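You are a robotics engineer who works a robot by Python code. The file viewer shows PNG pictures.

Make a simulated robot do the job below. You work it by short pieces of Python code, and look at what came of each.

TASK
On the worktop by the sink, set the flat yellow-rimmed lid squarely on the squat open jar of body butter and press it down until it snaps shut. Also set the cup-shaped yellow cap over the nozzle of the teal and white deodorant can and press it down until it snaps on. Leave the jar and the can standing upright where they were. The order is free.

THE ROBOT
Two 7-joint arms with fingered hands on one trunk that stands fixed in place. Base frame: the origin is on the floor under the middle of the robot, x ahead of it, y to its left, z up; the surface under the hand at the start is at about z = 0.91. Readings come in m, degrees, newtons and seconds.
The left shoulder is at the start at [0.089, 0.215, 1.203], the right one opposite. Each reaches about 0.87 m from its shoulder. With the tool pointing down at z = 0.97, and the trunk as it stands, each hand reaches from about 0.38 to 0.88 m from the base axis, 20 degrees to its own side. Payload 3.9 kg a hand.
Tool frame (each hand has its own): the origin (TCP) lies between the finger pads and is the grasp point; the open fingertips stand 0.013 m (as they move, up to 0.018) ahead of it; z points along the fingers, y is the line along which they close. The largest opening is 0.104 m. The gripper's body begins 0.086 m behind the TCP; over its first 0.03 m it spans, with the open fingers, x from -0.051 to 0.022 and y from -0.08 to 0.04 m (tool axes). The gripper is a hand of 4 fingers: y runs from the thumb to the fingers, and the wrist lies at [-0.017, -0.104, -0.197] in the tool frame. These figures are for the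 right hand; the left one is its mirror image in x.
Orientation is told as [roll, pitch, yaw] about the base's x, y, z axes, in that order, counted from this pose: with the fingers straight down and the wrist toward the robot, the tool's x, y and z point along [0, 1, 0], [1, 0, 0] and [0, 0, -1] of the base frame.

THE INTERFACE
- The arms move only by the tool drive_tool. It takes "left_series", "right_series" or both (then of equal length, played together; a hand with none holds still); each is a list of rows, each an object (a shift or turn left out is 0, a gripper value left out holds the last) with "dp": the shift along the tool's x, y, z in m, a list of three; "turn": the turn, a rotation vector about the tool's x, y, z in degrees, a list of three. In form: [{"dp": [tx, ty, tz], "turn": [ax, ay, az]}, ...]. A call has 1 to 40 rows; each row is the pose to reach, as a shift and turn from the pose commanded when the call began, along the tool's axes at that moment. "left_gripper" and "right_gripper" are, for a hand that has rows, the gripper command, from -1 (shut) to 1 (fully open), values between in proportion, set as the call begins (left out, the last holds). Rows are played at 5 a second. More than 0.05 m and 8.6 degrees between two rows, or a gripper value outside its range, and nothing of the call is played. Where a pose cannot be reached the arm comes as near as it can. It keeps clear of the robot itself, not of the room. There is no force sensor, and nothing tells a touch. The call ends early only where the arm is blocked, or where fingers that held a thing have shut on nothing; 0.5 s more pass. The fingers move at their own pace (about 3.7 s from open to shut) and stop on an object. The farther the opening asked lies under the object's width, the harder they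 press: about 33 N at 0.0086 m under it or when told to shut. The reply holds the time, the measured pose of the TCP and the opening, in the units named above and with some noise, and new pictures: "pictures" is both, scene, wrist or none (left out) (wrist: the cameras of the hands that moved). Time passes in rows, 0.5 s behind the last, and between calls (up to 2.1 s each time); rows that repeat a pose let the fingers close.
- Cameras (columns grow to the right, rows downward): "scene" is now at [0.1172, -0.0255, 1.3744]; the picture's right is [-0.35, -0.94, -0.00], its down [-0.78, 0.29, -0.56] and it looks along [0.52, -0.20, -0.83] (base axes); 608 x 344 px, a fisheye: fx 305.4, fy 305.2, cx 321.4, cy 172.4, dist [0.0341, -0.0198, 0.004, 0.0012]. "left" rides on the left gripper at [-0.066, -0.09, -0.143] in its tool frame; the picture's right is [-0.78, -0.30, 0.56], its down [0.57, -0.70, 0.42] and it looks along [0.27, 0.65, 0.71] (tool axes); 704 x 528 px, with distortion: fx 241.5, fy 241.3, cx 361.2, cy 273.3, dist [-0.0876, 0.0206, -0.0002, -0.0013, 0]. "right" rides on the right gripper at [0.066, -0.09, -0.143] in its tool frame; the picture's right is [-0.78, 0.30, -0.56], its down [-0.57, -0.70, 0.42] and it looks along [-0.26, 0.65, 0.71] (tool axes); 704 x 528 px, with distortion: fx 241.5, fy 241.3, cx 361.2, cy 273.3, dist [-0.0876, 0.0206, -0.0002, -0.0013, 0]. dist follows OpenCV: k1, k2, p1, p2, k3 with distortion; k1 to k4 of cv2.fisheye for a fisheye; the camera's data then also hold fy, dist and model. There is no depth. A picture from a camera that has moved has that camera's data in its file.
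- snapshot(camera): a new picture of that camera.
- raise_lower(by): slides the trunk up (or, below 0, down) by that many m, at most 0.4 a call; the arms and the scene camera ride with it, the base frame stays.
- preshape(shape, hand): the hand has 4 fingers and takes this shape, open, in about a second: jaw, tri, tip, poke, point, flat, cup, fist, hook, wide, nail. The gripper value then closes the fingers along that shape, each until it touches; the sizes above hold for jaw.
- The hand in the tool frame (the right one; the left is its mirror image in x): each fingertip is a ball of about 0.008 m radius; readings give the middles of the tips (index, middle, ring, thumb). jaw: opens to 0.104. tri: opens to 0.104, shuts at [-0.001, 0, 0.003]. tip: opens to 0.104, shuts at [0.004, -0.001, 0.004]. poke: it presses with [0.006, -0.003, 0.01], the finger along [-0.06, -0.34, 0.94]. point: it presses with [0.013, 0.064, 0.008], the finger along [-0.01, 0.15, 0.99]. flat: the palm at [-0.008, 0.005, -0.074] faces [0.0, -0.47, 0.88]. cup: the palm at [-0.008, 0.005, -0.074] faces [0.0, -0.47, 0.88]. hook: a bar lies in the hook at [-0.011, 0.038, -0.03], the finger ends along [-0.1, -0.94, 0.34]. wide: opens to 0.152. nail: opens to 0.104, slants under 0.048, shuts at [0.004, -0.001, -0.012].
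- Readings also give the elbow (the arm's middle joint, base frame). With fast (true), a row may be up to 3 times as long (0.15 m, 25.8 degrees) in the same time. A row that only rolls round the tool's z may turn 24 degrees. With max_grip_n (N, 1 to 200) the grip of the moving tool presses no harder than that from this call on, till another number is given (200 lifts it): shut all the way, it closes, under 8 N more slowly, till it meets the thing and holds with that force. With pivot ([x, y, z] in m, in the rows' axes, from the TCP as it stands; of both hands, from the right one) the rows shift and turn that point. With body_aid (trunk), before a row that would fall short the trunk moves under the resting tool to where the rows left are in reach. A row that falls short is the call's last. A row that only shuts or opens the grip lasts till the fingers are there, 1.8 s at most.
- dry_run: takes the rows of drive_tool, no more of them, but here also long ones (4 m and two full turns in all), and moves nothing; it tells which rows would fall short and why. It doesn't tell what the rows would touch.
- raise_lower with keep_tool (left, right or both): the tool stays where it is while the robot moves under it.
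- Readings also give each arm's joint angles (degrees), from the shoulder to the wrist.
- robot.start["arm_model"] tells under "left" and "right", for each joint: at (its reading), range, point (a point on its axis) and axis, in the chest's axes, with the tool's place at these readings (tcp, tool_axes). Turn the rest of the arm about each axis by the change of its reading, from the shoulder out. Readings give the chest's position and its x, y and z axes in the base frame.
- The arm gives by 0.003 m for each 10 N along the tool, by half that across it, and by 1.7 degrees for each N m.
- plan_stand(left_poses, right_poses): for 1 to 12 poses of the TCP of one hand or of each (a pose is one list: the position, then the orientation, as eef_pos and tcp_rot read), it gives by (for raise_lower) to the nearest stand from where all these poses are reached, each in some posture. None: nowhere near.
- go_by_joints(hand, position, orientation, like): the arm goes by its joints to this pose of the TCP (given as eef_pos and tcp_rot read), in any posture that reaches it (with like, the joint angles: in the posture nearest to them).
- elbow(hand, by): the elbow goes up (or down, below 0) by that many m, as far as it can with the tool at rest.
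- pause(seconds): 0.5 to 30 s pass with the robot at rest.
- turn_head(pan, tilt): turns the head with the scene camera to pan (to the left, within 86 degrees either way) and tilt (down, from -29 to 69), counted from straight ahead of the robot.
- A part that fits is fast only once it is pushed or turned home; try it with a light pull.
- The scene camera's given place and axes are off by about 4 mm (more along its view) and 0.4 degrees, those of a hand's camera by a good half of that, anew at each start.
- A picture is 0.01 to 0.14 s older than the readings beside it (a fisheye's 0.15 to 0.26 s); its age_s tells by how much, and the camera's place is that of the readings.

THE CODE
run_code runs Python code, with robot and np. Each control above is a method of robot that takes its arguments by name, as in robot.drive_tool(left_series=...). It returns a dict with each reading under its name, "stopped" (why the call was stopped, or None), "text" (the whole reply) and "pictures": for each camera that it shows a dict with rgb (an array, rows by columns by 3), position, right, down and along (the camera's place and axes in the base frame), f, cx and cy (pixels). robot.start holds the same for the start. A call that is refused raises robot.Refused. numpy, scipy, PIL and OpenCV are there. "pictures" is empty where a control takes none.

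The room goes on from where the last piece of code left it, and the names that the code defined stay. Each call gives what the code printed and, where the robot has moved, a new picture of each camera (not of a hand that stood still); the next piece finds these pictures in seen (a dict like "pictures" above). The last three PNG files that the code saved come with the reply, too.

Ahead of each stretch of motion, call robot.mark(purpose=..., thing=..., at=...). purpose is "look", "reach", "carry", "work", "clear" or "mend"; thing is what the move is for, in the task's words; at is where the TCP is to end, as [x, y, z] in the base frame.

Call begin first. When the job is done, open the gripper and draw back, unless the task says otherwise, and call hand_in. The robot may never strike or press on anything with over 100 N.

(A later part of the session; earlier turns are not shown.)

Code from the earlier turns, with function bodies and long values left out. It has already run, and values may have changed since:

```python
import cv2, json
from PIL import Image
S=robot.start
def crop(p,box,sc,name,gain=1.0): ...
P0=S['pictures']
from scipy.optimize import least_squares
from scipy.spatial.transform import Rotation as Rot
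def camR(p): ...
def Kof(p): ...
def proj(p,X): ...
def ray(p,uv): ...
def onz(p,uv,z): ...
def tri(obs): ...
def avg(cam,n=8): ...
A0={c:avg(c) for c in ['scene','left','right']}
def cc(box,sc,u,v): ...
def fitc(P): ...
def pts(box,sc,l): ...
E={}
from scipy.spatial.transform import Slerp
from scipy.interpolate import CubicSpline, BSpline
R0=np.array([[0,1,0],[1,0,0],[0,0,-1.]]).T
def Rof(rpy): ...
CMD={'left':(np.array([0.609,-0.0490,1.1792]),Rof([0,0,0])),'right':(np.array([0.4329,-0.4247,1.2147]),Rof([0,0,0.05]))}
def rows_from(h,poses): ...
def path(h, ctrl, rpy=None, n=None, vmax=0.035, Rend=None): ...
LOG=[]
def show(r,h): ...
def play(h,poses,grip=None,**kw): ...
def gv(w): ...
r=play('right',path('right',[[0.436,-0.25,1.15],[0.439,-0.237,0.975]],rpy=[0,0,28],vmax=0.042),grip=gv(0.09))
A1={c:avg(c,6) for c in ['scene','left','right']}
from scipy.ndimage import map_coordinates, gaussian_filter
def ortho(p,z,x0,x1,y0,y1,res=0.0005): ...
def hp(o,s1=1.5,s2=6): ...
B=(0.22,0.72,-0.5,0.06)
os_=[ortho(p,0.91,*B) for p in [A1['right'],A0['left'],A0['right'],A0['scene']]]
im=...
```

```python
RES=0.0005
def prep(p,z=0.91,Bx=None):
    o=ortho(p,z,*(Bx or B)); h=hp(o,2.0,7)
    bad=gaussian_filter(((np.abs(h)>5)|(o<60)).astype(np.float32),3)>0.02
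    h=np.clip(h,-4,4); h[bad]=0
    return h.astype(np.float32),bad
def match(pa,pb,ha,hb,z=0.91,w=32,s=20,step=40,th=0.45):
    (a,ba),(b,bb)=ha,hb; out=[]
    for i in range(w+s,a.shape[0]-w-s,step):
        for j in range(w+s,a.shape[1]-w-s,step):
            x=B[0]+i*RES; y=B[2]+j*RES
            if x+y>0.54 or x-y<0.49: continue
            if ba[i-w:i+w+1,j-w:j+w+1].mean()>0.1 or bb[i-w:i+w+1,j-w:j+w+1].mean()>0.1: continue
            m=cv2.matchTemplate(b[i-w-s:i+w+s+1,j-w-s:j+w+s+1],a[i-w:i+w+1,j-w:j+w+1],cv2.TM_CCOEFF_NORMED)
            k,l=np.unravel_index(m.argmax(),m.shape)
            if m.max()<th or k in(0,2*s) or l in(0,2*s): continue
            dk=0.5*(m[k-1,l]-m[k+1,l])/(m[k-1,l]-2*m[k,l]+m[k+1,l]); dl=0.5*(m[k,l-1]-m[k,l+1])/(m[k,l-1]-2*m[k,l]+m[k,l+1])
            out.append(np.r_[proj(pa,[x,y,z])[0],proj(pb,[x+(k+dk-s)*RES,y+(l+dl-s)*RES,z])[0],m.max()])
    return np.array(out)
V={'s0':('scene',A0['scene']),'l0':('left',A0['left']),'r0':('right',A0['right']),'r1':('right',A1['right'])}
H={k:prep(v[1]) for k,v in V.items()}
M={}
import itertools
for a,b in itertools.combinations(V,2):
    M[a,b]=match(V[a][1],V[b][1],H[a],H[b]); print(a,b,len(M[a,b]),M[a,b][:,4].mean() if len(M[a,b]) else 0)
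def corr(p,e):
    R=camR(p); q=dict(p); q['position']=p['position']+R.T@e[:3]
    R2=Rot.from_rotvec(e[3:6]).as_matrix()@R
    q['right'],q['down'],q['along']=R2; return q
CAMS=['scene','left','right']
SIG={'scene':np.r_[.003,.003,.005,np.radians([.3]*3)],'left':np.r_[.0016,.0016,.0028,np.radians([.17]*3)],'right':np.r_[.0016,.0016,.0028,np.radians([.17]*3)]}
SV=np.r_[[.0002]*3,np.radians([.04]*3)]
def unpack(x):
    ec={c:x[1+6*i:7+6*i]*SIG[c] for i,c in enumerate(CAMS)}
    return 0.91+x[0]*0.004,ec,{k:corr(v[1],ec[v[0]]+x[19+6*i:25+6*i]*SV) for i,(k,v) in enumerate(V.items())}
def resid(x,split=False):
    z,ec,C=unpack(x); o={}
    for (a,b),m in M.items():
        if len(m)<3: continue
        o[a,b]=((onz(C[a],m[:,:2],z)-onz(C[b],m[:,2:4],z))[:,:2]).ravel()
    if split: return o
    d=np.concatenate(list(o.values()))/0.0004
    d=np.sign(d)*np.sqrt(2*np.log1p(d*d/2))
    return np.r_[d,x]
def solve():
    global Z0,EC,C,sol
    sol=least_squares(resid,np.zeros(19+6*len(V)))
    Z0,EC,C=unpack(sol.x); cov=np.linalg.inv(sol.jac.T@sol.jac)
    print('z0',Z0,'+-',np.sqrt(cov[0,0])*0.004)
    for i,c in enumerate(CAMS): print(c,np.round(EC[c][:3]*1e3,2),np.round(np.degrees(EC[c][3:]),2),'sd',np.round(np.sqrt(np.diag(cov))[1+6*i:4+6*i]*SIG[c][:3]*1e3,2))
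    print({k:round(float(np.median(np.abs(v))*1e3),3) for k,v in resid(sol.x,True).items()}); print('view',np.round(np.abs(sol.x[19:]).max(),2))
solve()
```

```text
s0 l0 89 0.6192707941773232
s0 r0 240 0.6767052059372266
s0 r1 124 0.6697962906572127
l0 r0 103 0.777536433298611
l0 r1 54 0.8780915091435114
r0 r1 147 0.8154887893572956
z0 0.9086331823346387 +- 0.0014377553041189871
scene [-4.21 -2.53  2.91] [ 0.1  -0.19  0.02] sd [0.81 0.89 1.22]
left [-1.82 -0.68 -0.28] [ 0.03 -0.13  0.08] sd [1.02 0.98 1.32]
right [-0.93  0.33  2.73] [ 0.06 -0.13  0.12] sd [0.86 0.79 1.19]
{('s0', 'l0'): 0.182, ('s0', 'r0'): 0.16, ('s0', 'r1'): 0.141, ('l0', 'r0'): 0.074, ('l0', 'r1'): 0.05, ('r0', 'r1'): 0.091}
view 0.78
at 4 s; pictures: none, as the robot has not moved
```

```python
def circ(c,r,z,n=120,a0=0,a1=2*np.pi):
    a=np.linspace(a0,a1,n); return np.c_[c[0]+r*np.cos(a),c[1]+r*np.sin(a),np.full(n,z)]
def over(p,box,sc,name,curves=(),balls=(),gain=1.5,gamma=1.0):
    x0,y0,x1,y1=box
    c=cv2.resize(p['rgb'][y0:y1,x0:x1].astype(np.float32),None,fx=sc,fy=sc,interpolation=cv2.INTER_CUBIC)
    c=np.ascontiguousarray((255*np.clip(c*gain/255,0,1)**gamma).astype(np.uint8))
    cols=[(255,0,0),(0,255,0),(0,80,255),(255,0,255),(0,255,255),(255,128,0)]
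    cur=list(curves)
    for X,r in balls:
        v=X-p['position']; v/=np.linalg.norm(v); e1=np.cross(v,[0,0,1.]); e1/=np.linalg.norm(e1); e2=np.cross(v,e1)
        a=np.linspace(0,2*np.pi,30); cur.append(X+r*(np.outer(np.cos(a),e1)+np.outer(np.sin(a),e2)))
    for i,X in enumerate(cur):
        uv=(proj(p,X)-[x0,y0]+.5)*sc-.5
        for u in uv: cv2.circle(c,(int(round(u[0])),int(round(u[1]))),1,cols[i%6],-1)
    if name: Image.fromarray(c).save(name)
    return c
b1=(275,290)
km={'scene':'s0','left':'l0','right':'r0'}
EE={k:{km[c]:v for c,v in d.items()} for k,d in E.items()}
EE['lid_ring']['r1']=pts(b1,6,[(146,300),(275,146),(444,325),(300,479),(180,195),(380,195),(190,420)])
EE['jar_in']['r1']=pts(b1,6,[(750,575),(775,660),(830,730),(910,765),(990,725),(1029,600),(1005,480),(960,400)])
EE['jar_bot']['r1']=pts(b1,6,[(558,610),(580,675),(625,735)])
b3=(200,170)
EE['cap_top']['r1']=pts(b3,3,[(490,87),(530,107),(554,155),(535,182),(495,160),(469,112)])
EE['cap_bot']['r1']=pts(b3,3,[(412,170),(425,203),(450,225),(475,230)])
def fit3(d,z=None):
    def f(q):
        zz=q[3] if z is None else z
        return np.concatenate([np.hypot(*(onz(C[k],v,zz)[:,:2]-q[:2]).T)-q[2] for k,v in d.items()])
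    k=list(d)[0]; z0=z or 0.96
    r=least_squares(f,[*onz(C[k],d[k],z0).mean(0)[:2],0.025,z0]); return np.round(r.x,4),np.round(np.std(r.fun),5)
for k in EE: print(k,*fit3(EE[k],Z0 if 'bot' in k else None))
def tipsW(r,h): return np.array(r[h+'_eef_pos'])+np.array(r[h+'_fingertips'])@Rof(r[h+'_tcp_rot']).T
lr=fit3(EE['lid_ring'])[0]; jr=fit3(EE['jar_in'])[0]
T=tipsW(r,'right')
over(C['r1'],(275,235,455,430),6,'a.png',[circ(lr,lr[2],lr[3]),circ(lr,0.0345,Z0),circ(lr,0.0345,lr[3]),circ(jr,jr[2],jr[3]),circ(jr,0.032,Z0)],[(T[i],0.008) for i in (0,1,3)],1.6)
over(C['s0'],(340,88,420,168),12,'b.png',[circ(lr,lr[2],lr[3]),circ(lr,0.0345,Z0),circ(lr,0.0345,lr[3]),circ(jr,jr[2],jr[3]),circ(jr,0.032,Z0)]);
```

```text
cap_top [ 0.5608 -0.1465  0.0221  0.9496] 0.00084
cap_bot [ 0.5604 -0.1463  0.0221  0.9086] 0.0005
lid_ring [ 0.4406 -0.2384  0.025   0.9159] 0.00064
lid_out [ 0.4405 -0.2389  0.0349  0.9169] 0.00062
jar_in [ 0.4789 -0.3154  0.03    0.9578] 0.00106
jar_bot [ 0.4819 -0.3185  0.0314  0.9086] 0.00041
can_bot [ 0.5839 -0.2385  0.0217  0.9086] 0.00115
can_lab [ 0.5836 -0.2381  0.0224  1.0261] 0.0006
can_in [ 0.5839 -0.2382  0.0129  1.0514] 0.00037
at 4 s; pictures: a.png, b.png
```

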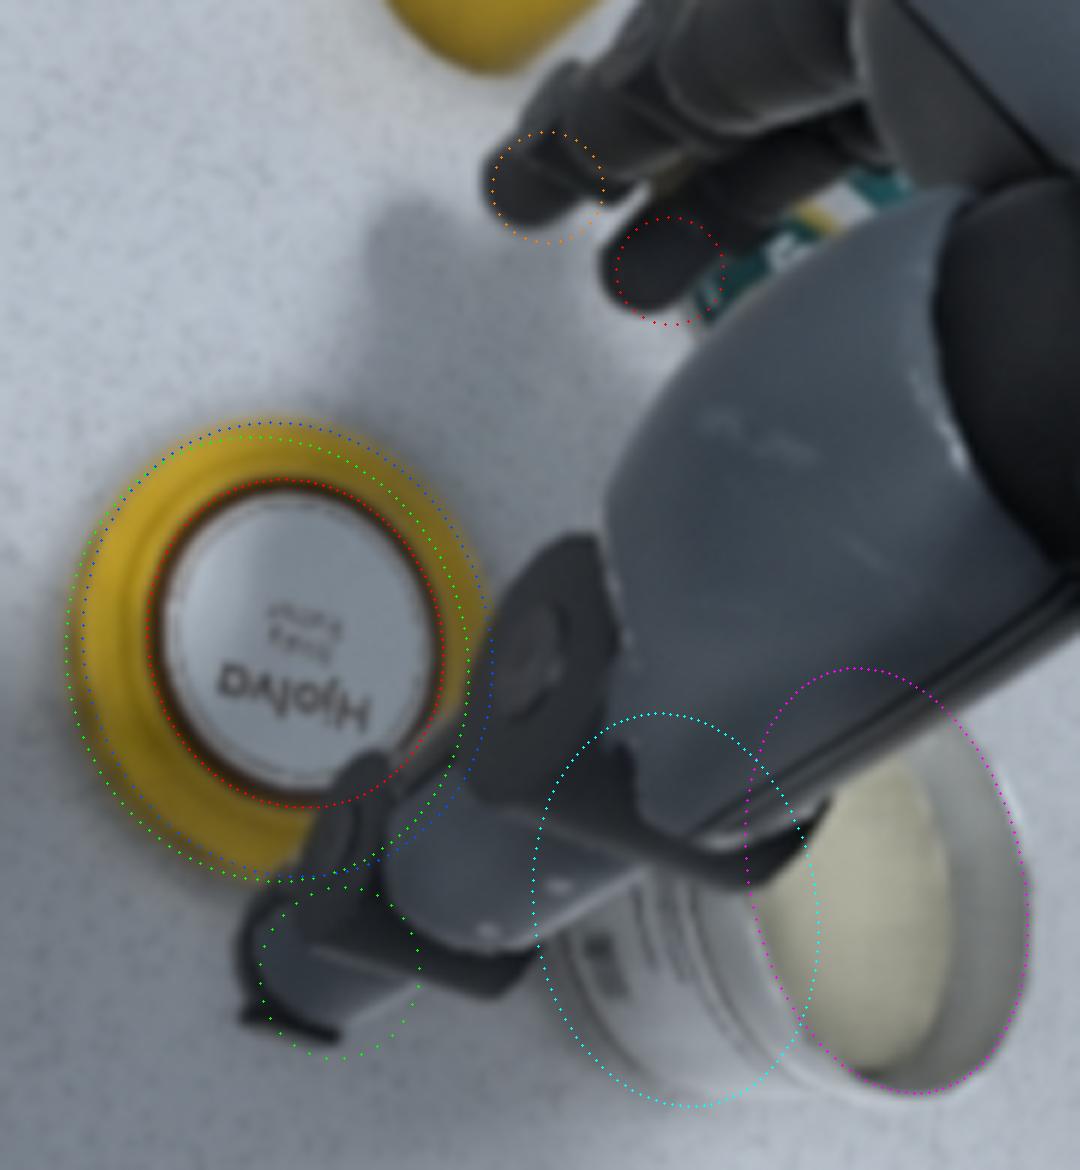

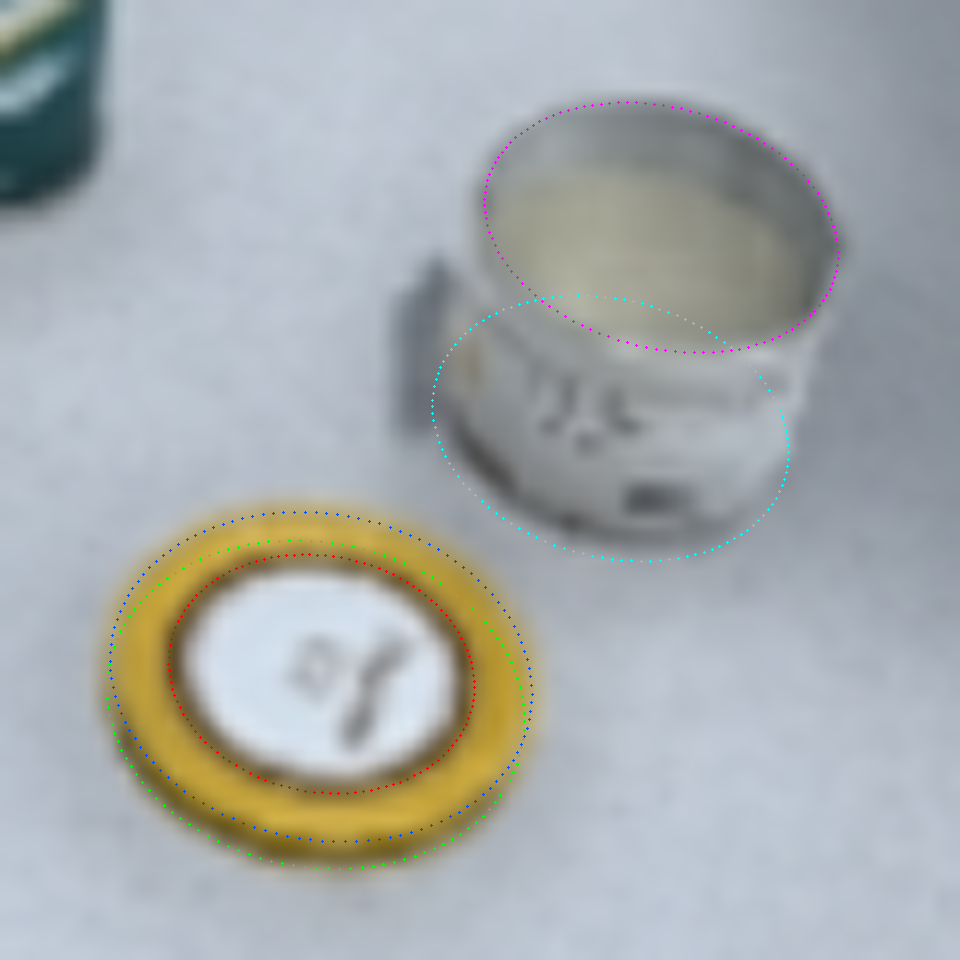

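```python
def samp(img,uv): return map_coordinates(img,[uv[:,1],uv[:,0]],order=3,mode='nearest')
def lum(p): return p['rgb'].astype(np.float32).mean(2)
def blue(p): return p['rgb'][...,2].astype(np.float32)
def yel(p):
    a=p['rgb'].astype(np.float32); return (a[...,0]-a[...,2])/(a.sum(2)+10)*255
def edges(p,img,c,r,z,angs,sign,dr=0.002,minmag=2):
    out=[]; rs=np.linspace(r-dr,r+dr,41); A=[]
    for a in np.radians(angs):
        uv=proj(p,np.c_[c[0]+rs*np.cos(a),c[1]+rs*np.sin(a),np.full(len(rs),z)])
        if uv.min()<1 or uv[:,0].max()>img.shape[1]-2 or uv[:,1].max()>img.shape[0]-2: continue
        A.append(uv)
    if not A: return np.zeros((0,2))
    vals=samp(img,np.vstack(A)).reshape(len(A),-1)
    for uv,v in zip(A,vals):
        g=sign*np.gradient(v)/np.linalg.norm(uv[1]-uv[0]); k=g.argmax()
        if 1<k<39 and g[k]>minmag: out.append(uv[k])
    return np.array(out).reshape(-1,2)
def fitr(d,z=None,r=None,x0=None,Cs=None):
    Cs=Cs or C
    def f(q):
        return np.concatenate([np.hypot(*(onz(Cs[k],v,q[3] if z is None else z)[:,:2]-q[:2]).T)-(q[2] if r is None else r) for k,v in d.items() if len(v)])
    s=least_squares(f,x0,loss='cauchy',f_scale=0.0002); return np.round(s.x,4),np.round(np.median(np.abs(s.fun)),5),len(s.fun)
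al=np.arange(0,360,4)
d={k:edges(C[k],lum(C[k]),lr,0.023,lr[3],al,-1,minmag=12) for k in C}
print({k:len(v) for k,v in d.items()}); LW=fitr(d,x0=lr); print('label',LW)
for k in d: print(k,fitr({k:d[k]},z=LW[0][3],x0=lr))
lc=LW[0]
# silhouette: for each angle, tangent line in (r,z) plane
rowsA=[]
for k in C:
    p=C[k]; e=edges(p,blue(p),lc,0.0355,Z0+0.004,al,+1,dr=0.006,minmag=12)
    Pa=onz(p,e,Z0); Pb=onz(p,e,Z0+0.009)
    ra=np.hypot(*(Pa[:,:2]-lc[:2]).T); rb=np.hypot(*(Pb[:,:2]-lc[:2]).T); sl=(ra-rb)/0.009
    for lo in np.arange(-1,1,0.2):
        m=(sl>=lo)&(sl<lo+.2)
        if m.sum()>2: print(k,'slope',np.round(np.median(sl[m]),2),'r at table',np.round(np.median(ra[m])*1e3,2),m.sum())
d={k:edges(C[k],lum(C[k]),jr,0.0297,jr[3],al,+1,dr=0.0025,minmag=3) for k in ['s0','r0','r1']}
JW=fitr(d,x0=jr); print('jar',JW)
for k in d: print(k,fitr({k:d[k]},z=JW[0][3],x0=jr))
```

```text
{'s0': 77, 'l0': 22, 'r0': 90, 'r1': 83}
label (array([ 0.4404, -0.2382,  0.0224,  0.9166]), np.float64(0.00012), 272)
s0 (array([ 0.4403, -0.2381,  0.0217,  0.9159]), np.float64(0.00022), 77)
l0 (array([ 0.4402, -0.2383,  0.0226,  0.9159]), np.float64(3e-05), 22)
r0 (array([ 0.4404, -0.2383,  0.0225,  0.9159]), np.float64(9e-05), 90)
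r1 (array([ 0.4405, -0.2382,  0.0225,  0.9159]), np.float64(6e-05), 83)
s0 slope -0.71 r at table 34.02 18
s0 slope -0.5 r at table 34.47 10
s0 slope -0.29 r at table 34.83 8
s0 slope -0.11 r at table 35.38 6
s0 slope 0.09 r at table 35.69 8
s0 slope 0.3 r at table 37.02 6
s0 slope 0.49 r at table 38.55 8
s0 slope 0.7 r at table 40.47 10
s0 slope 0.88 r at table 42.12 16
l0 slope -0.25 r at table 36.83 17
l0 slope -0.13 r at table 37.03 12
r0 slope -0.25 r at table 35.04 18
r0 slope -0.11 r at table 35.04 20
r0 slope 0.1 r at table 35.64 17
r0 slope 0.32 r at table 37.17 24
r0 slope 0.42 r at table 38.1 11
r1 slope -0.33 r at table 34.21 12
r1 slope -0.11 r at table 34.27 6
r1 slope 0.1 r at table 35.67 5
r1 slope 0.31 r at table 36.81 6
r1 slope 0.5 r at table 38.77 7
r1 slope 0.72 r at table 39.96 13
jar (array([ 0.4791, -0.3153,  0.0305,  0.9581]), np.float64(0.00031), 227)
s0 (array([ 0.4792, -0.3149,  0.0308,  0.9578]), np.float64(0.00037), 73)
r0 (array([ 0.4791, -0.3152,  0.0305,  0.9578]), np.float64(0.00019), 89)
r1 (array([ 0.4788, -0.3155,  0.0303,  0.9578]), np.float64(0.00021), 65)
at 4 s; pictures: none, as the robot has not moved
```

```python
robot.mark(purpose='reach',thing='flat yellow-rimmed lid',at=[0.440,-0.238,0.9205])
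r=play('right',path('right',[[0.4401,-0.2383,0.9205]],n=5),grip=gv(0.084))
A2={c:avg(c,6) for c in ['scene','left','right']}
V['r2']=('right',A2['right']); H['r2']=prep(A2['right'])
for a in ['s0','l0','r0','r1']: M[a,'r2']=match(V[a][1],V['r2'][1],H[a],H['r2'])
solve()
T=tipsW(r,'right'); print(T)
cv=[circ(lc,0.0225,Z0+0.008),circ(lc,0.0348,Z0),circ(lc,0.0348,Z0+0.009)]; bl_=[(T[i],0.008) for i in (0,1,3)]
over(C['r2'],(275,235,455,430),6,'a.png',cv,bl_,1.6)
def cs(p,c): return corr(p,EC[c])
over(cs(A2['scene'],'scene'),(325,105,410,180),12,'b.png',cv,bl_);
```

```text
t 5.5 stopped None | pos [0.4389, -0.2387, 0.9228] rot [-0.1, -0.3, 28.0] gap 0.0844 | cmd [ 0.4401 -0.2383  0.9205]
  tips [[0.0112, 0.05, 0.0043], [-0.0112, 0.05, 0.0043], [-0.0304, -0.0072, -0.0546], [-0.0006, -0.0504, 0.003]] 
  joints [-61.6, 112.1, 37.4, 140.0, 51.4, -27.7, 48.5] elbow [0.1027, -0.4943, 1.2704] chest [-0.0006, 0.0011, 1.1753]
z0 0.9073630554089025 +- 0.0013778325104279495
scene [-4.85 -2.96  3.93] [ 0.1  -0.2   0.03] sd [0.75 0.88 1.2 ]
left [-1.9  -1.32  1.2 ] [ 0.01 -0.13  0.09] sd [1.   0.96 1.26]
right [-0.61 -0.32  4.12] [ 0.05 -0.11  0.18] sd [0.84 0.77 1.14]
{('s0', 'l0'): 0.185, ('s0', 'r0'): 0.156, ('s0', 'r1'): 0.143, ('l0', 'r0'): 0.077, ('l0', 'r1'): 0.04, ('r0', 'r1'): 0.089, ('s0', 'r2'): 0.14, ('l0', 'r2'): 0.044, ('r0', 'r2'): 0.075, ('r1', 'r2'): 0.037}
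view 3.33
[[ 0.47781219 -0.20533375  0.91874232]
 [ 0.48832816 -0.22511185  0.91878141]
 [ 0.44651737 -0.26897192  0.97741453]
 [ 0.39469806 -0.26288806  0.9195372 ]]
at 5 s; pictures: scene, right, a.png, b.png
```

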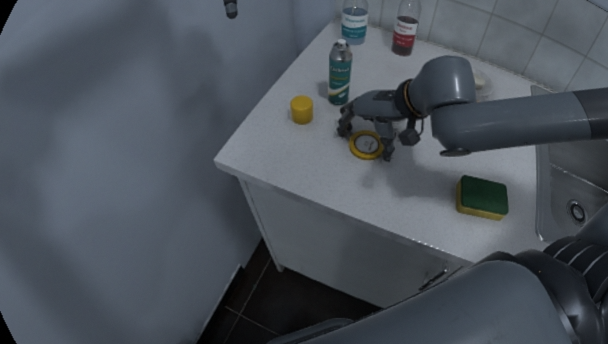

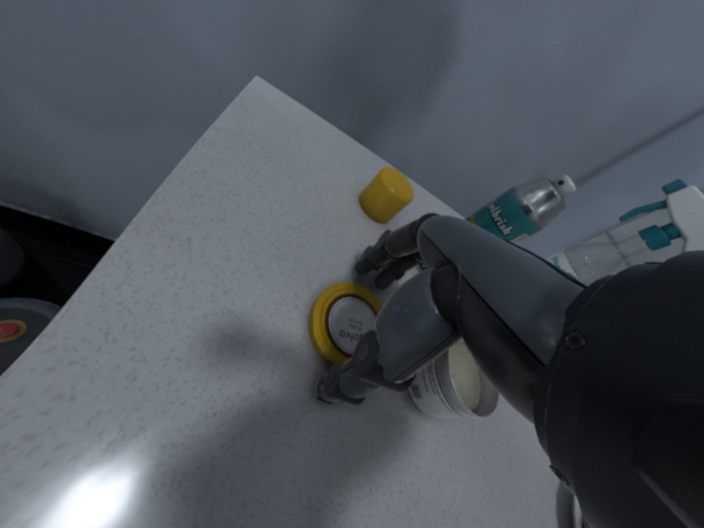

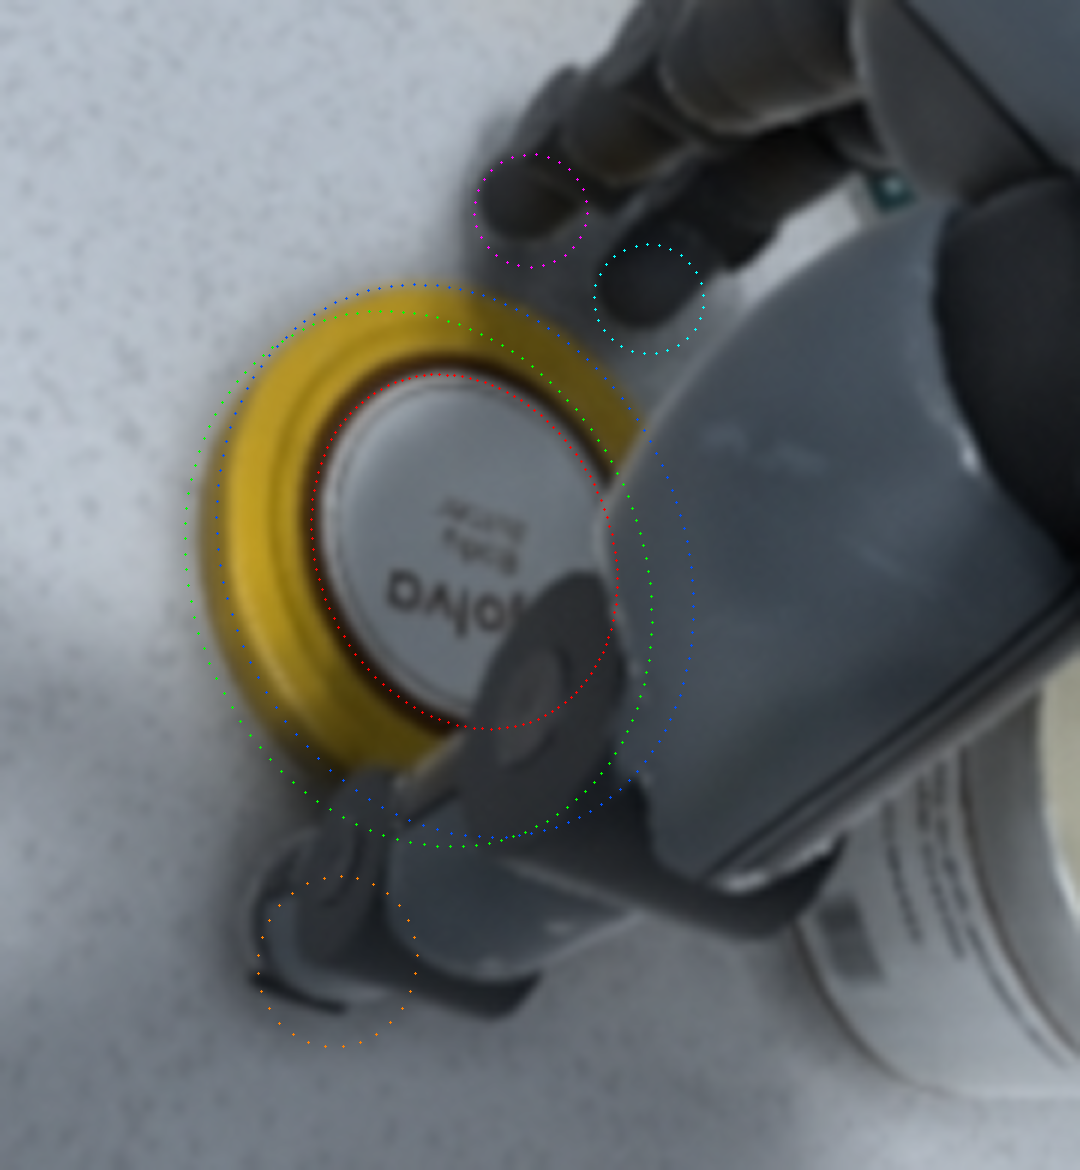

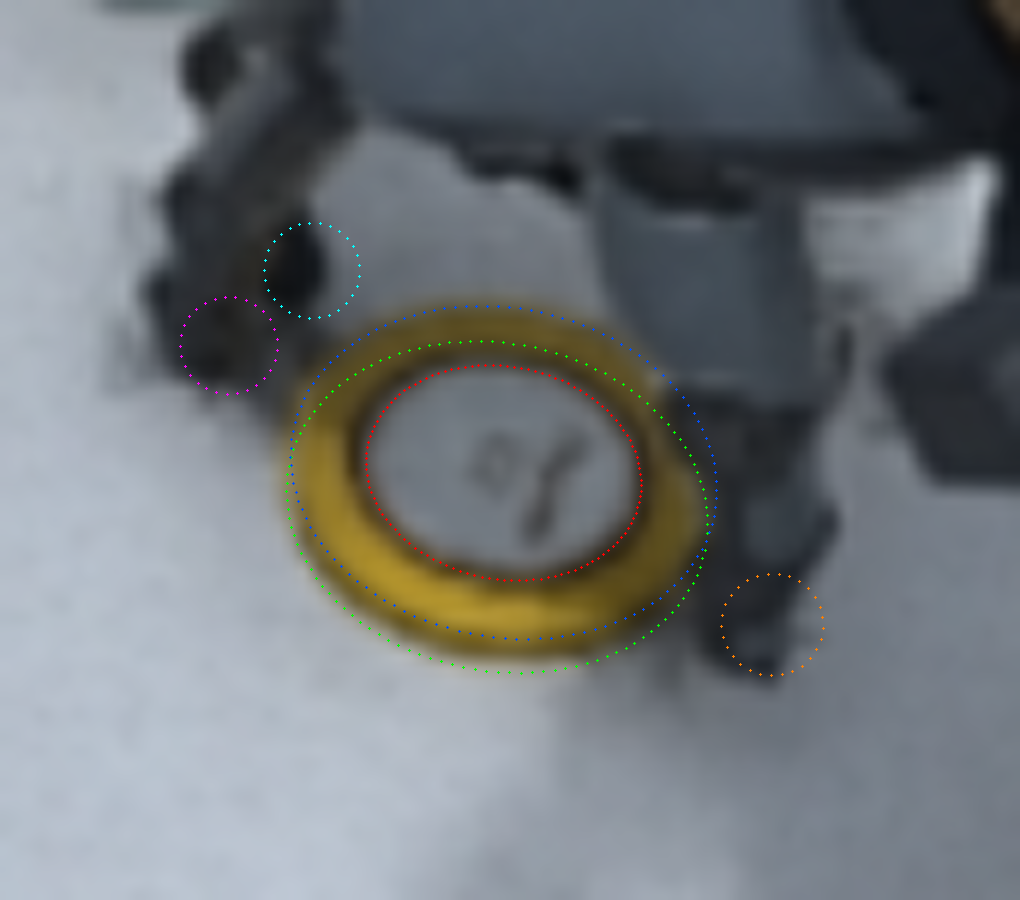

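```python
s=robot.snapshot(camera='right'); print(s.keys()); print(s['text'])
for h,c,rr in LOG: print(rr['chest position'],rr['chest axes'])
def camtool(p,rr,h):
    R=Rof(rr[h+'_tcp_rot']); return R.T@(p['position']-np.array(rr[h+'_eef_pos'])), camR(p)@R
MT={h:camtool(A0[h],S,h) for h in ['left','right']}
def tcp_from(p,h):
    t,Rm=MT[h]; R=camR(p).T@Rm
    return p['position']-R@t, Rot.from_matrix(R@R0.T).as_euler('xyz',degrees=True)
for A in (A0,A1,A2): print([np.round(x,4) for x in tcp_from(A['right'],'right')],A['right']['sd'],A['scene']['position'],A['scene']['along'],A['left']['position'])
```

```text
dict_keys(['stopped', 'text', 'taken', 'pictures'])
taken
[0.0006, -0.0008, 1.1753] [[1.0, 0.0001, -0.0001], [-0.0001, 1.0, 0.0001], [0.0001, -0.0001, 1.0]]
[-0.0006, 0.0011, 1.1753] [[1.0, -0.0001, 0.0004], [0.0001, 1.0, 0.0], [-0.0004, 0.0, 1.0]]
[array([ 0.4329, -0.4247,  1.2147]), array([-0. ,  0. ,  0.1])] [5.55111512e-17 0.00000000e+00 2.22044605e-16] [ 0.1172 -0.0255  1.3744] [ 0.5217 -0.1967 -0.8302] [ 0.5185 -0.114   1.3221]
[array([ 0.4403, -0.2371,  0.974 ]), array([-0.0794, -0.0919, 28.0466])] [0. 0. 0.] [ 0.1172 -0.0253  1.3742] [ 0.5217 -0.1967 -0.8301] [ 0.5185 -0.1141  1.322 ]
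[array([ 0.4413, -0.2398,  0.9203]), array([-0.046 , -0.3912, 27.8516])] [0.00000000e+00 2.77555756e-17 0.00000000e+00] [ 0.1165 -0.0253  1.3743] [ 0.5221 -0.1969 -0.8298] [ 0.518  -0.1139  1.3222]
at 5 s; pictures: none, as the robot has not moved
```

```python
def hold(h,n=1): return [CMD[h]]*n
r=play('right',hold('right'),grip=-1,max_grip_n=20)
def look(n=5):
    A={c:avg(c,n) for c in ['scene','left','right']}
    for h in ['left','right']: print(h,'rest',[np.round(x,4) for x in tcp_from(A[h],h)])
    print('scene cam',A['scene']['position'])
    return A
def tipsA(A,r,h):
    p,e=tcp_from(A[h],h); return p+np.array(r[h+'_fingertips'])@Rof(e).T
A3=look()
T=tipsA(A3,r,'right'); print(T); bl_=[(T[i],0.008) for i in (0,1,3)]
over(cs(A3['right'],'right'),(275,235,455,430),6,'a.png',cv,bl_,1.6)
over(cs(A3['scene'],'scene'),(325,105,410,180),12,'b.png',cv,bl_);
```

```text
t 7.2 stopped None | pos [0.4388, -0.2385, 0.9229] rot [0.0, -0.2, 28.0] gap 0.0636 | cmd [ 0.4401 -0.2383  0.9205]
  tips [[0.0095, 0.0399, 0.0038], [-0.0107, 0.0412, 0.0034], [-0.0297, -0.0066, -0.0583], [-0.0009, -0.0387, 0.0023]] 
  joints [-61.5, 112.1, 37.5, 140.0, 51.9, -27.9, 48.2] elbow [0.0988, -0.4939, 1.2708] chest [-0.0005, 0.0012, 1.1752]
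left rest [array([ 0.6082, -0.0506,  1.1798]), array([-0.0396,  0.1592, -0.0329])]
right rest [array([ 0.4401, -0.2388,  0.9205]), array([ 1.35000e-02, -1.05800e-01,  2.79172e+01])]
scene cam [ 0.1166 -0.0252  1.3742]
[[ 0.47089552 -0.21170369  0.91672773]
 [ 0.48150117 -0.22894469  0.91712537]
 [ 0.4480658  -0.26817944  0.97873252]
 [ 0.40630966 -0.25769508  0.91808013]]
at 7 s; pictures: scene, right, a.png, b.png
```

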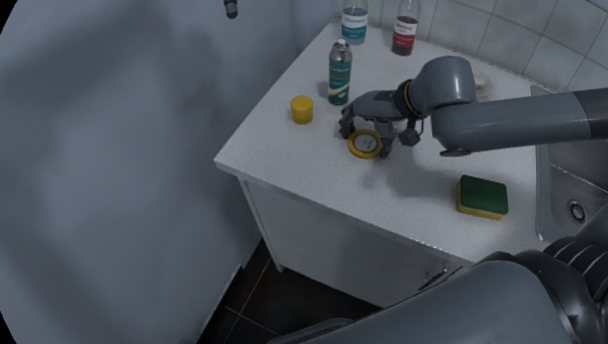

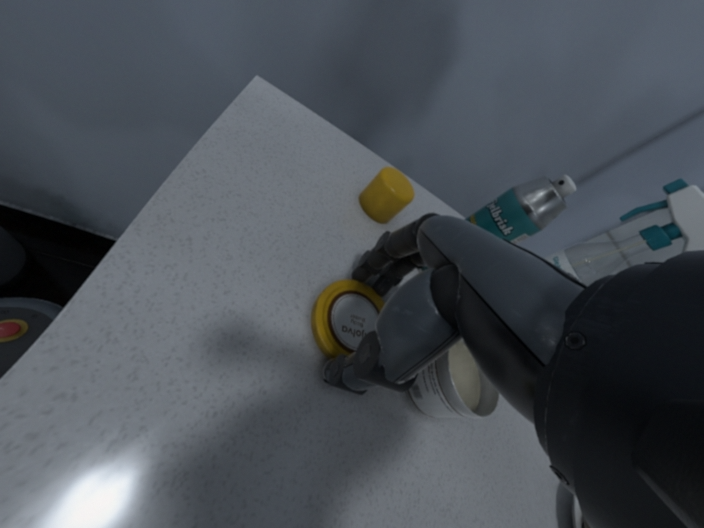

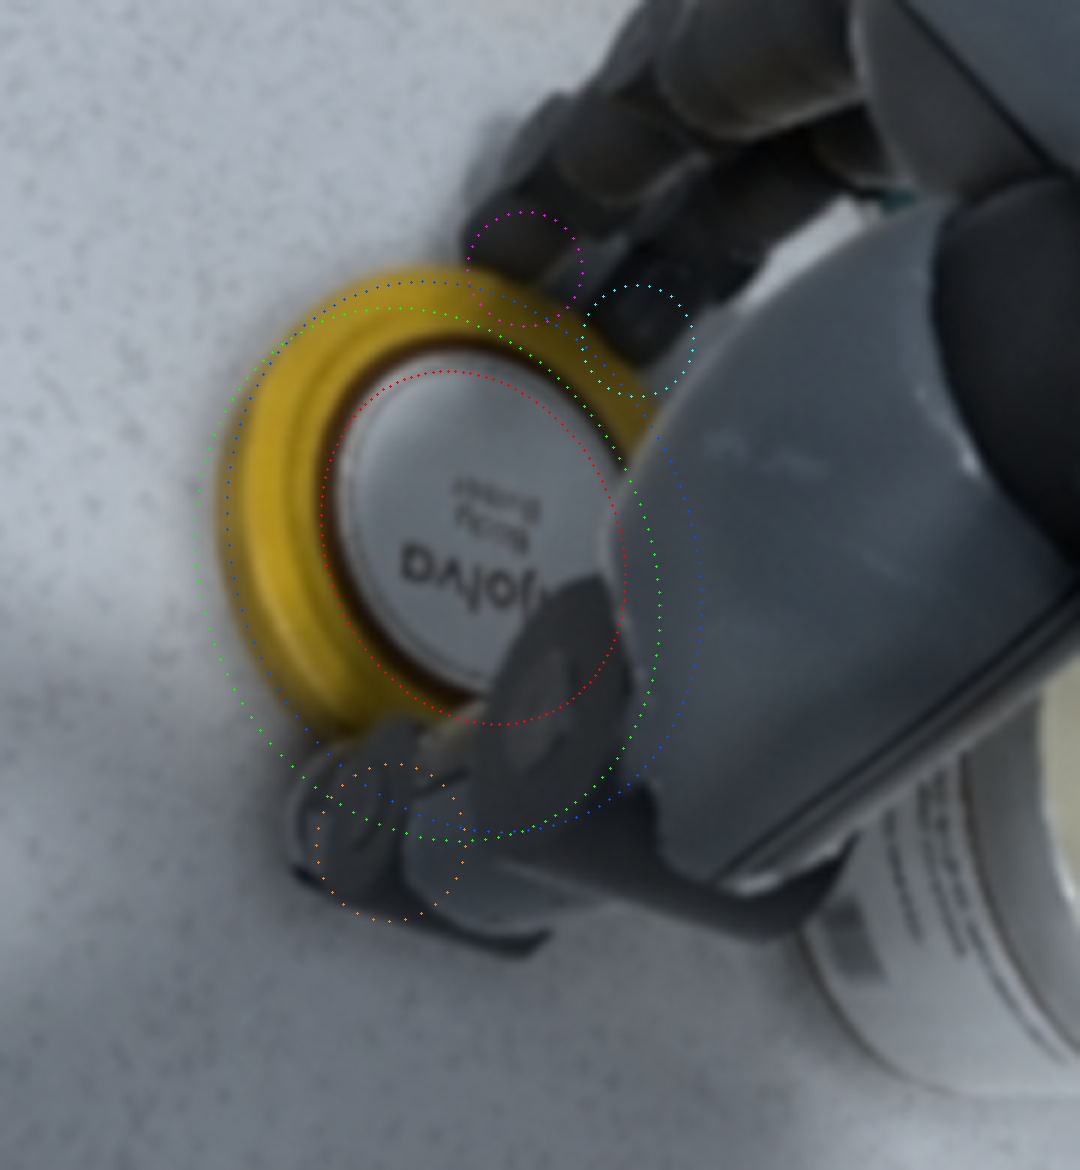

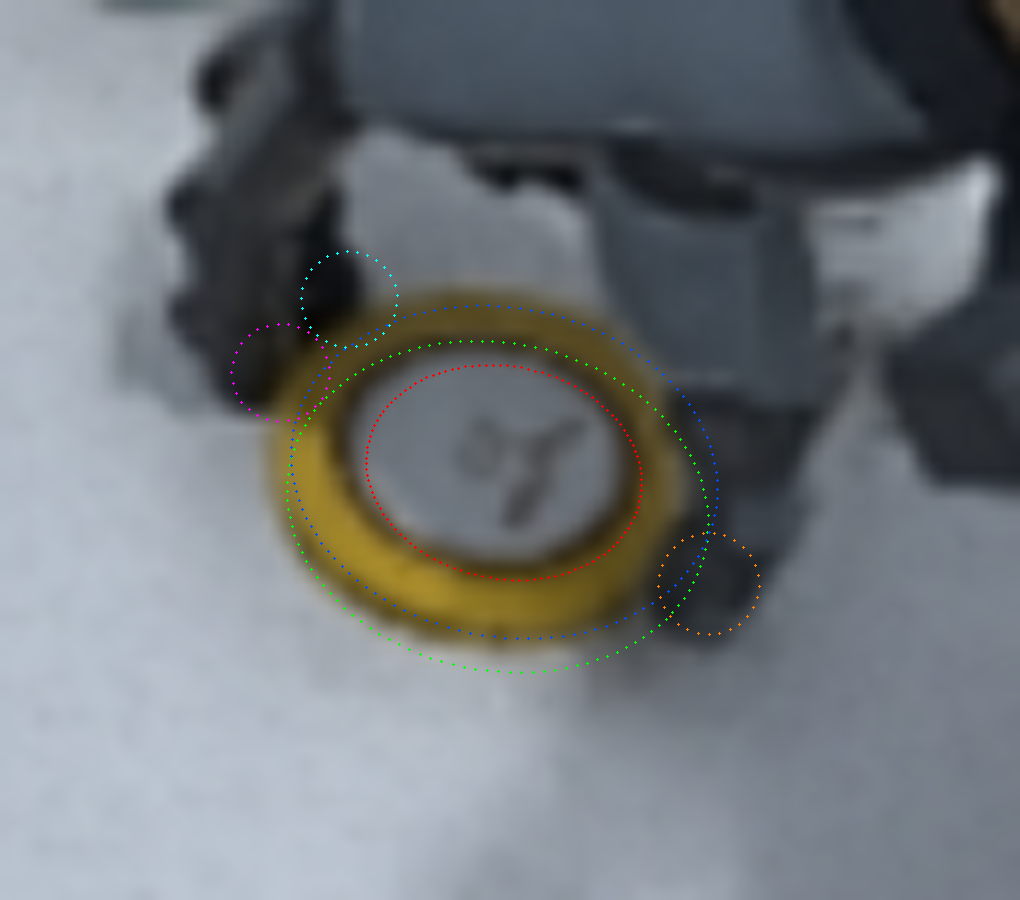

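```python
SV=np.r_[[.001]*3,np.radians([.1]*3)]
solve()
C0=dict(C)
def refit():
    global LW,JW,lc,jc
    d={k:edges(C[k],lum(C[k]),lr,0.023,Z0+0.008,al,-1,minmag=12,dr=0.003) for k in ['s0','l0','r0','r1','r2']}
    LW=fitr(d,x0=lr); lc=LW[0]; print('label',LW)
    d={k:edges(C[k],lum(C[k]),jr,0.0302,Z0+0.0495,al,+1,dr=0.003,minmag=3) for k in ['s0','r0','r1','r2']}
    JW=fitr(d,x0=jr); jc=JW[0]; print('jar',JW)
    for k in d: print(' ',k,fitr({k:d[k]},z=jc[3],x0=jc))
    for k in ['cap_top','cap_bot','can_bot','can_lab','can_in']: print(k,*fit3(EE[k],Z0 if 'bot' in k else None))
refit()
REF={k:(C[k],prep(C[k],Z0)) for k in ['l0','r0','r1','r2']}
def reg(p,cam,verbose=True):
    q=cs(p,cam); hq=prep(q,Z0); X=[];U=[]
    for k,(pr,hr) in REF.items():
        m=match(pr,q,hr,hq,z=Z0,th=0.5)
        if len(m): X.append(onz(pr,m[:,:2],Z0)); U.append(m[:,2:4])
    if not X: print('no match',cam); return q
    X=np.vstack(X);U=np.vstack(U)
    def f(x):
        d=(onz(corr(q,x*SV),U,Z0)-X)[:,:2].ravel()/0.0003
        return np.r_[np.sign(d)*np.sqrt(2*np.log1p(d*d/2)),x]
    s=least_squares(f,np.zeros(6))
    if verbose: print('reg',cam,len(X),np.round(s.x,2),'res',np.round(np.median(np.abs(s.fun))*0.3,3))
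    return corr(q,s.x*SV)
G3={c:reg(A3[c],c) for c in A3}
d={k:edges(G3[k],lum(G3[k]),lc+[.002,.001,0,0],0.0225,lc[3],al,-1,minmag=6,dr=0.003) for k in ['scene','right']}
for k in d: print(k,fitr({k:d[k]},z=lc[3],x0=lc,Cs=G3))
L3=fitr(d,x0=lc,Cs=G3); print(L3)
over(G3['right'],(395,320,515,435),9,'a.png',[circ(jc,jc[2],jc[3]),circ(jc,0.032,jc[3]),circ(jc,0.032,Z0)],gain=1.9);
```

```text
z0 0.9109579520367863 +- 0.0018504786058921566
scene [-2.16 -2.78  3.4 ] [ 0.1  -0.17  0.03] sd [1.51 1.44 1.96]
left [-0.21 -0.1  -1.58] [ 0.05 -0.14  0.06] sd [1.27 1.23 1.75]
right [-0.61  0.53  1.18] [ 0.04 -0.09  0.16] sd [1.11 1.12 1.65]
{('s0', 'l0'): 0.181, ('s0', 'r0'): 0.155, ('s0', 'r1'): 0.138, ('l0', 'r0'): 0.068, ('l0', 'r1'): 0.05, ('r0', 'r1'): 0.086, ('s0', 'r2'): 0.138, ('l0', 'r2'): 0.053, ('r0', 'r2'): 0.076, ('r1', 'r2'): 0.036}
view 1.27
label (array([ 0.4387, -0.239 ,  0.0223,  0.9188]), np.float64(0.00011), 298)
jar (array([ 0.4771, -0.3157,  0.0304,  0.9601]), np.float64(0.00028), 259)
  s0 (array([ 0.4775, -0.3153,  0.0305,  0.9601]), np.float64(0.0004), 74)
  r0 (array([ 0.4771, -0.3156,  0.0303,  0.9601]), np.float64(0.0002), 90)
  r1 (array([ 0.4769, -0.3158,  0.0302,  0.9601]), np.float64(0.00016), 55)
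  r2 (array([ 0.4766, -0.3159,  0.03  ,  0.9601]), np.float64(0.0001), 40)
cap_top [ 0.5583 -0.1478  0.0219  0.9517] 0.00083
cap_bot [ 0.5579 -0.1476  0.022   0.911 ] 0.0005
can_bot [ 0.5813 -0.2392  0.0216  0.911 ] 0.00114
can_lab [ 0.5811 -0.2389  0.0224  1.0277] 0.0006
can_in [ 0.5814 -0.239   0.0129  1.0527] 0.00036
reg scene 352 [ 0.09 -0.26 -0.29  0.08  0.06  0.13] res 0.142
reg left 330 [-0.79  0.92  0.35 -0.21  0.56 -0.  ] res 0.051
reg right 372 [ 0.76 -0.35 -0.3  -0.99 -1.2   0.57] res 0.041
scene (array([ 0.4415, -0.2377,  0.0216,  0.9188]), np.float64(0.00022), 90)
right (array([ 0.4419, -0.2377,  0.0224,  0.9188]), np.float64(4e-05), 66)
(array([ 0.4405, -0.237 ,  0.0216,  0.9203]), np.float64(0.00025), 156)
at 7 s; pictures: a.png
```

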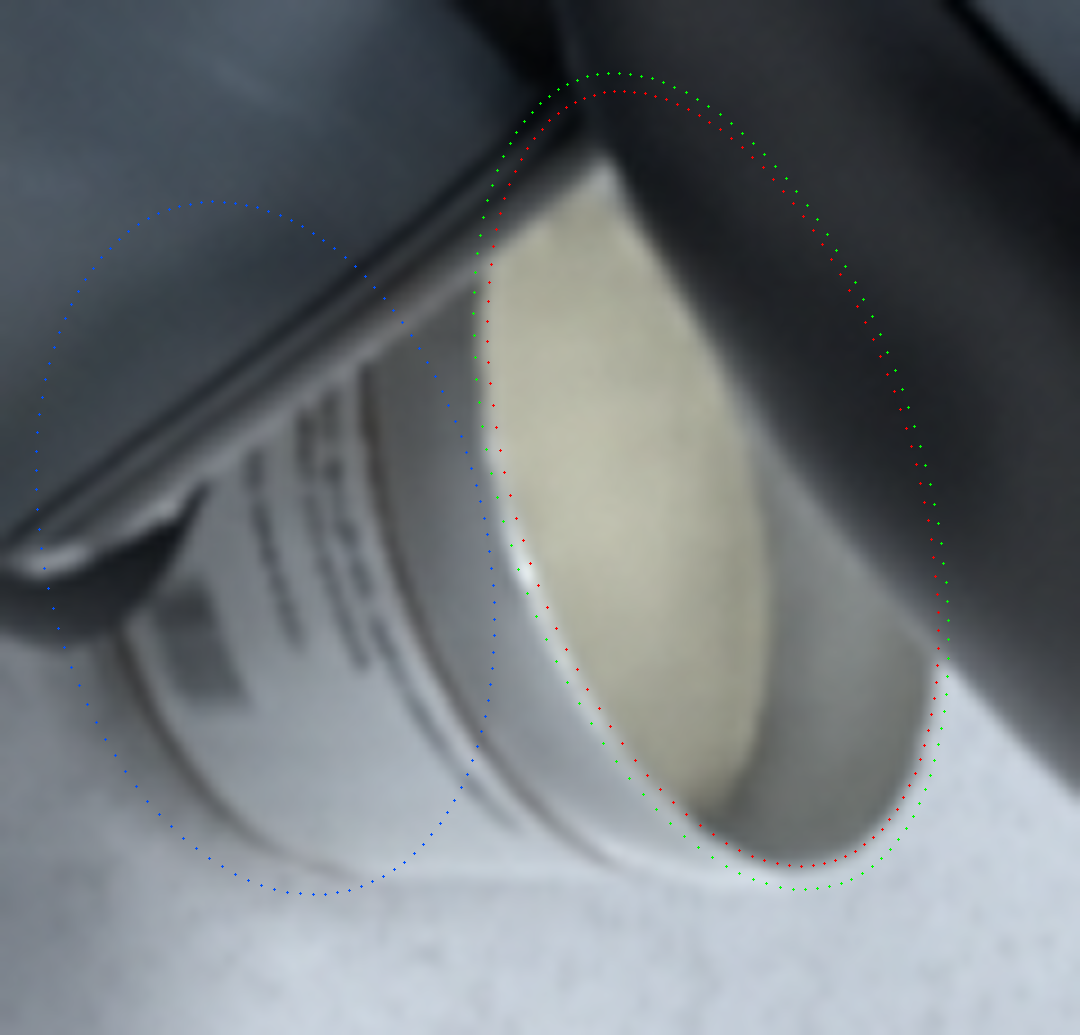

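```python
robot.mark(purpose='carry',thing='flat yellow-rimmed lid',at=[0.476,-0.3166,0.97])
ps=path('right',[[0.4401,-0.2383,0.995],[0.4401,-0.2383,1.005],[0.476,-0.3166,1.01],[0.476,-0.3166,0.982]],n=12)
print(np.round([p for p,_ in ps],3))
r=play('right',ps)
A4=look(); G4={c:reg(A4[c],c) for c in A4}
cv=[circ(jc,0.0225,jc[3]+0.0195),circ(jc,0.0348,jc[3]+0.0205),circ(jc,0.032,jc[3]),circ(jc,0.032,Z0)]
over(G4['right'],(275,245,425,405),7,'a.png',cv,gain=1.7)
over(G4['scene'],(355,70,435,145),13,'b.png',cv);
```

```text
[[ 0.44  -0.238  0.924]
 [ 0.44  -0.238  0.932]
 [ 0.44  -0.239  0.945]
 [ 0.441 -0.24   0.961]
 [ 0.443 -0.244  0.978]
 [ 0.448 -0.255  0.993]
 [ 0.455 -0.271  0.999]
 [ 0.463 -0.287  1.   ]
 [ 0.469 -0.302  0.998]
 [ 0.474 -0.312  0.992]
 [ 0.476 -0.316  0.985]
 [ 0.476 -0.317  0.982]]
t 9.9 stopped None | pos [0.4758, -0.3162, 0.9824] rot [-0.1, -0.1, 27.9] gap 0.0607 | cmd [ 0.476  -0.3166  0.982 ]
  tips [[0.0117, 0.0411, 0.0037], [-0.0107, 0.0412, 0.0034], [-0.0298, -0.0041, -0.0645], [0.0001, -0.0386, 0.0024]] 
  joints [-44.0, 102.2, 37.2, 131.1, 89.0, -40.3, 12.4] elbow [0.0664, -0.5041, 1.2423] chest [0.0004, 0.0001, 1.1736]
left rest [array([ 0.6091, -0.0505,  1.1796]), array([-0.0678,  0.0334,  0.0161])]
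right rest [array([ 0.4759, -0.3172,  0.9799]), array([ 2.6900e-02, -4.2900e-02,  2.7959e+01])]
scene cam [ 0.1172 -0.0254  1.374 ]
reg scene 420 [ 0.47 -0.14  0.36 -0.16  0.39 -0.04] res 0.118
reg left 341 [-0.7   1.02  0.18  0.69  0.03 -0.7 ] res 0.044
reg right 424 [ 1.07 -1.27  0.01 -1.02 -0.66 -0.3 ] res 0.052
at 10 s; pictures: scene, right, a.png, b.png
```

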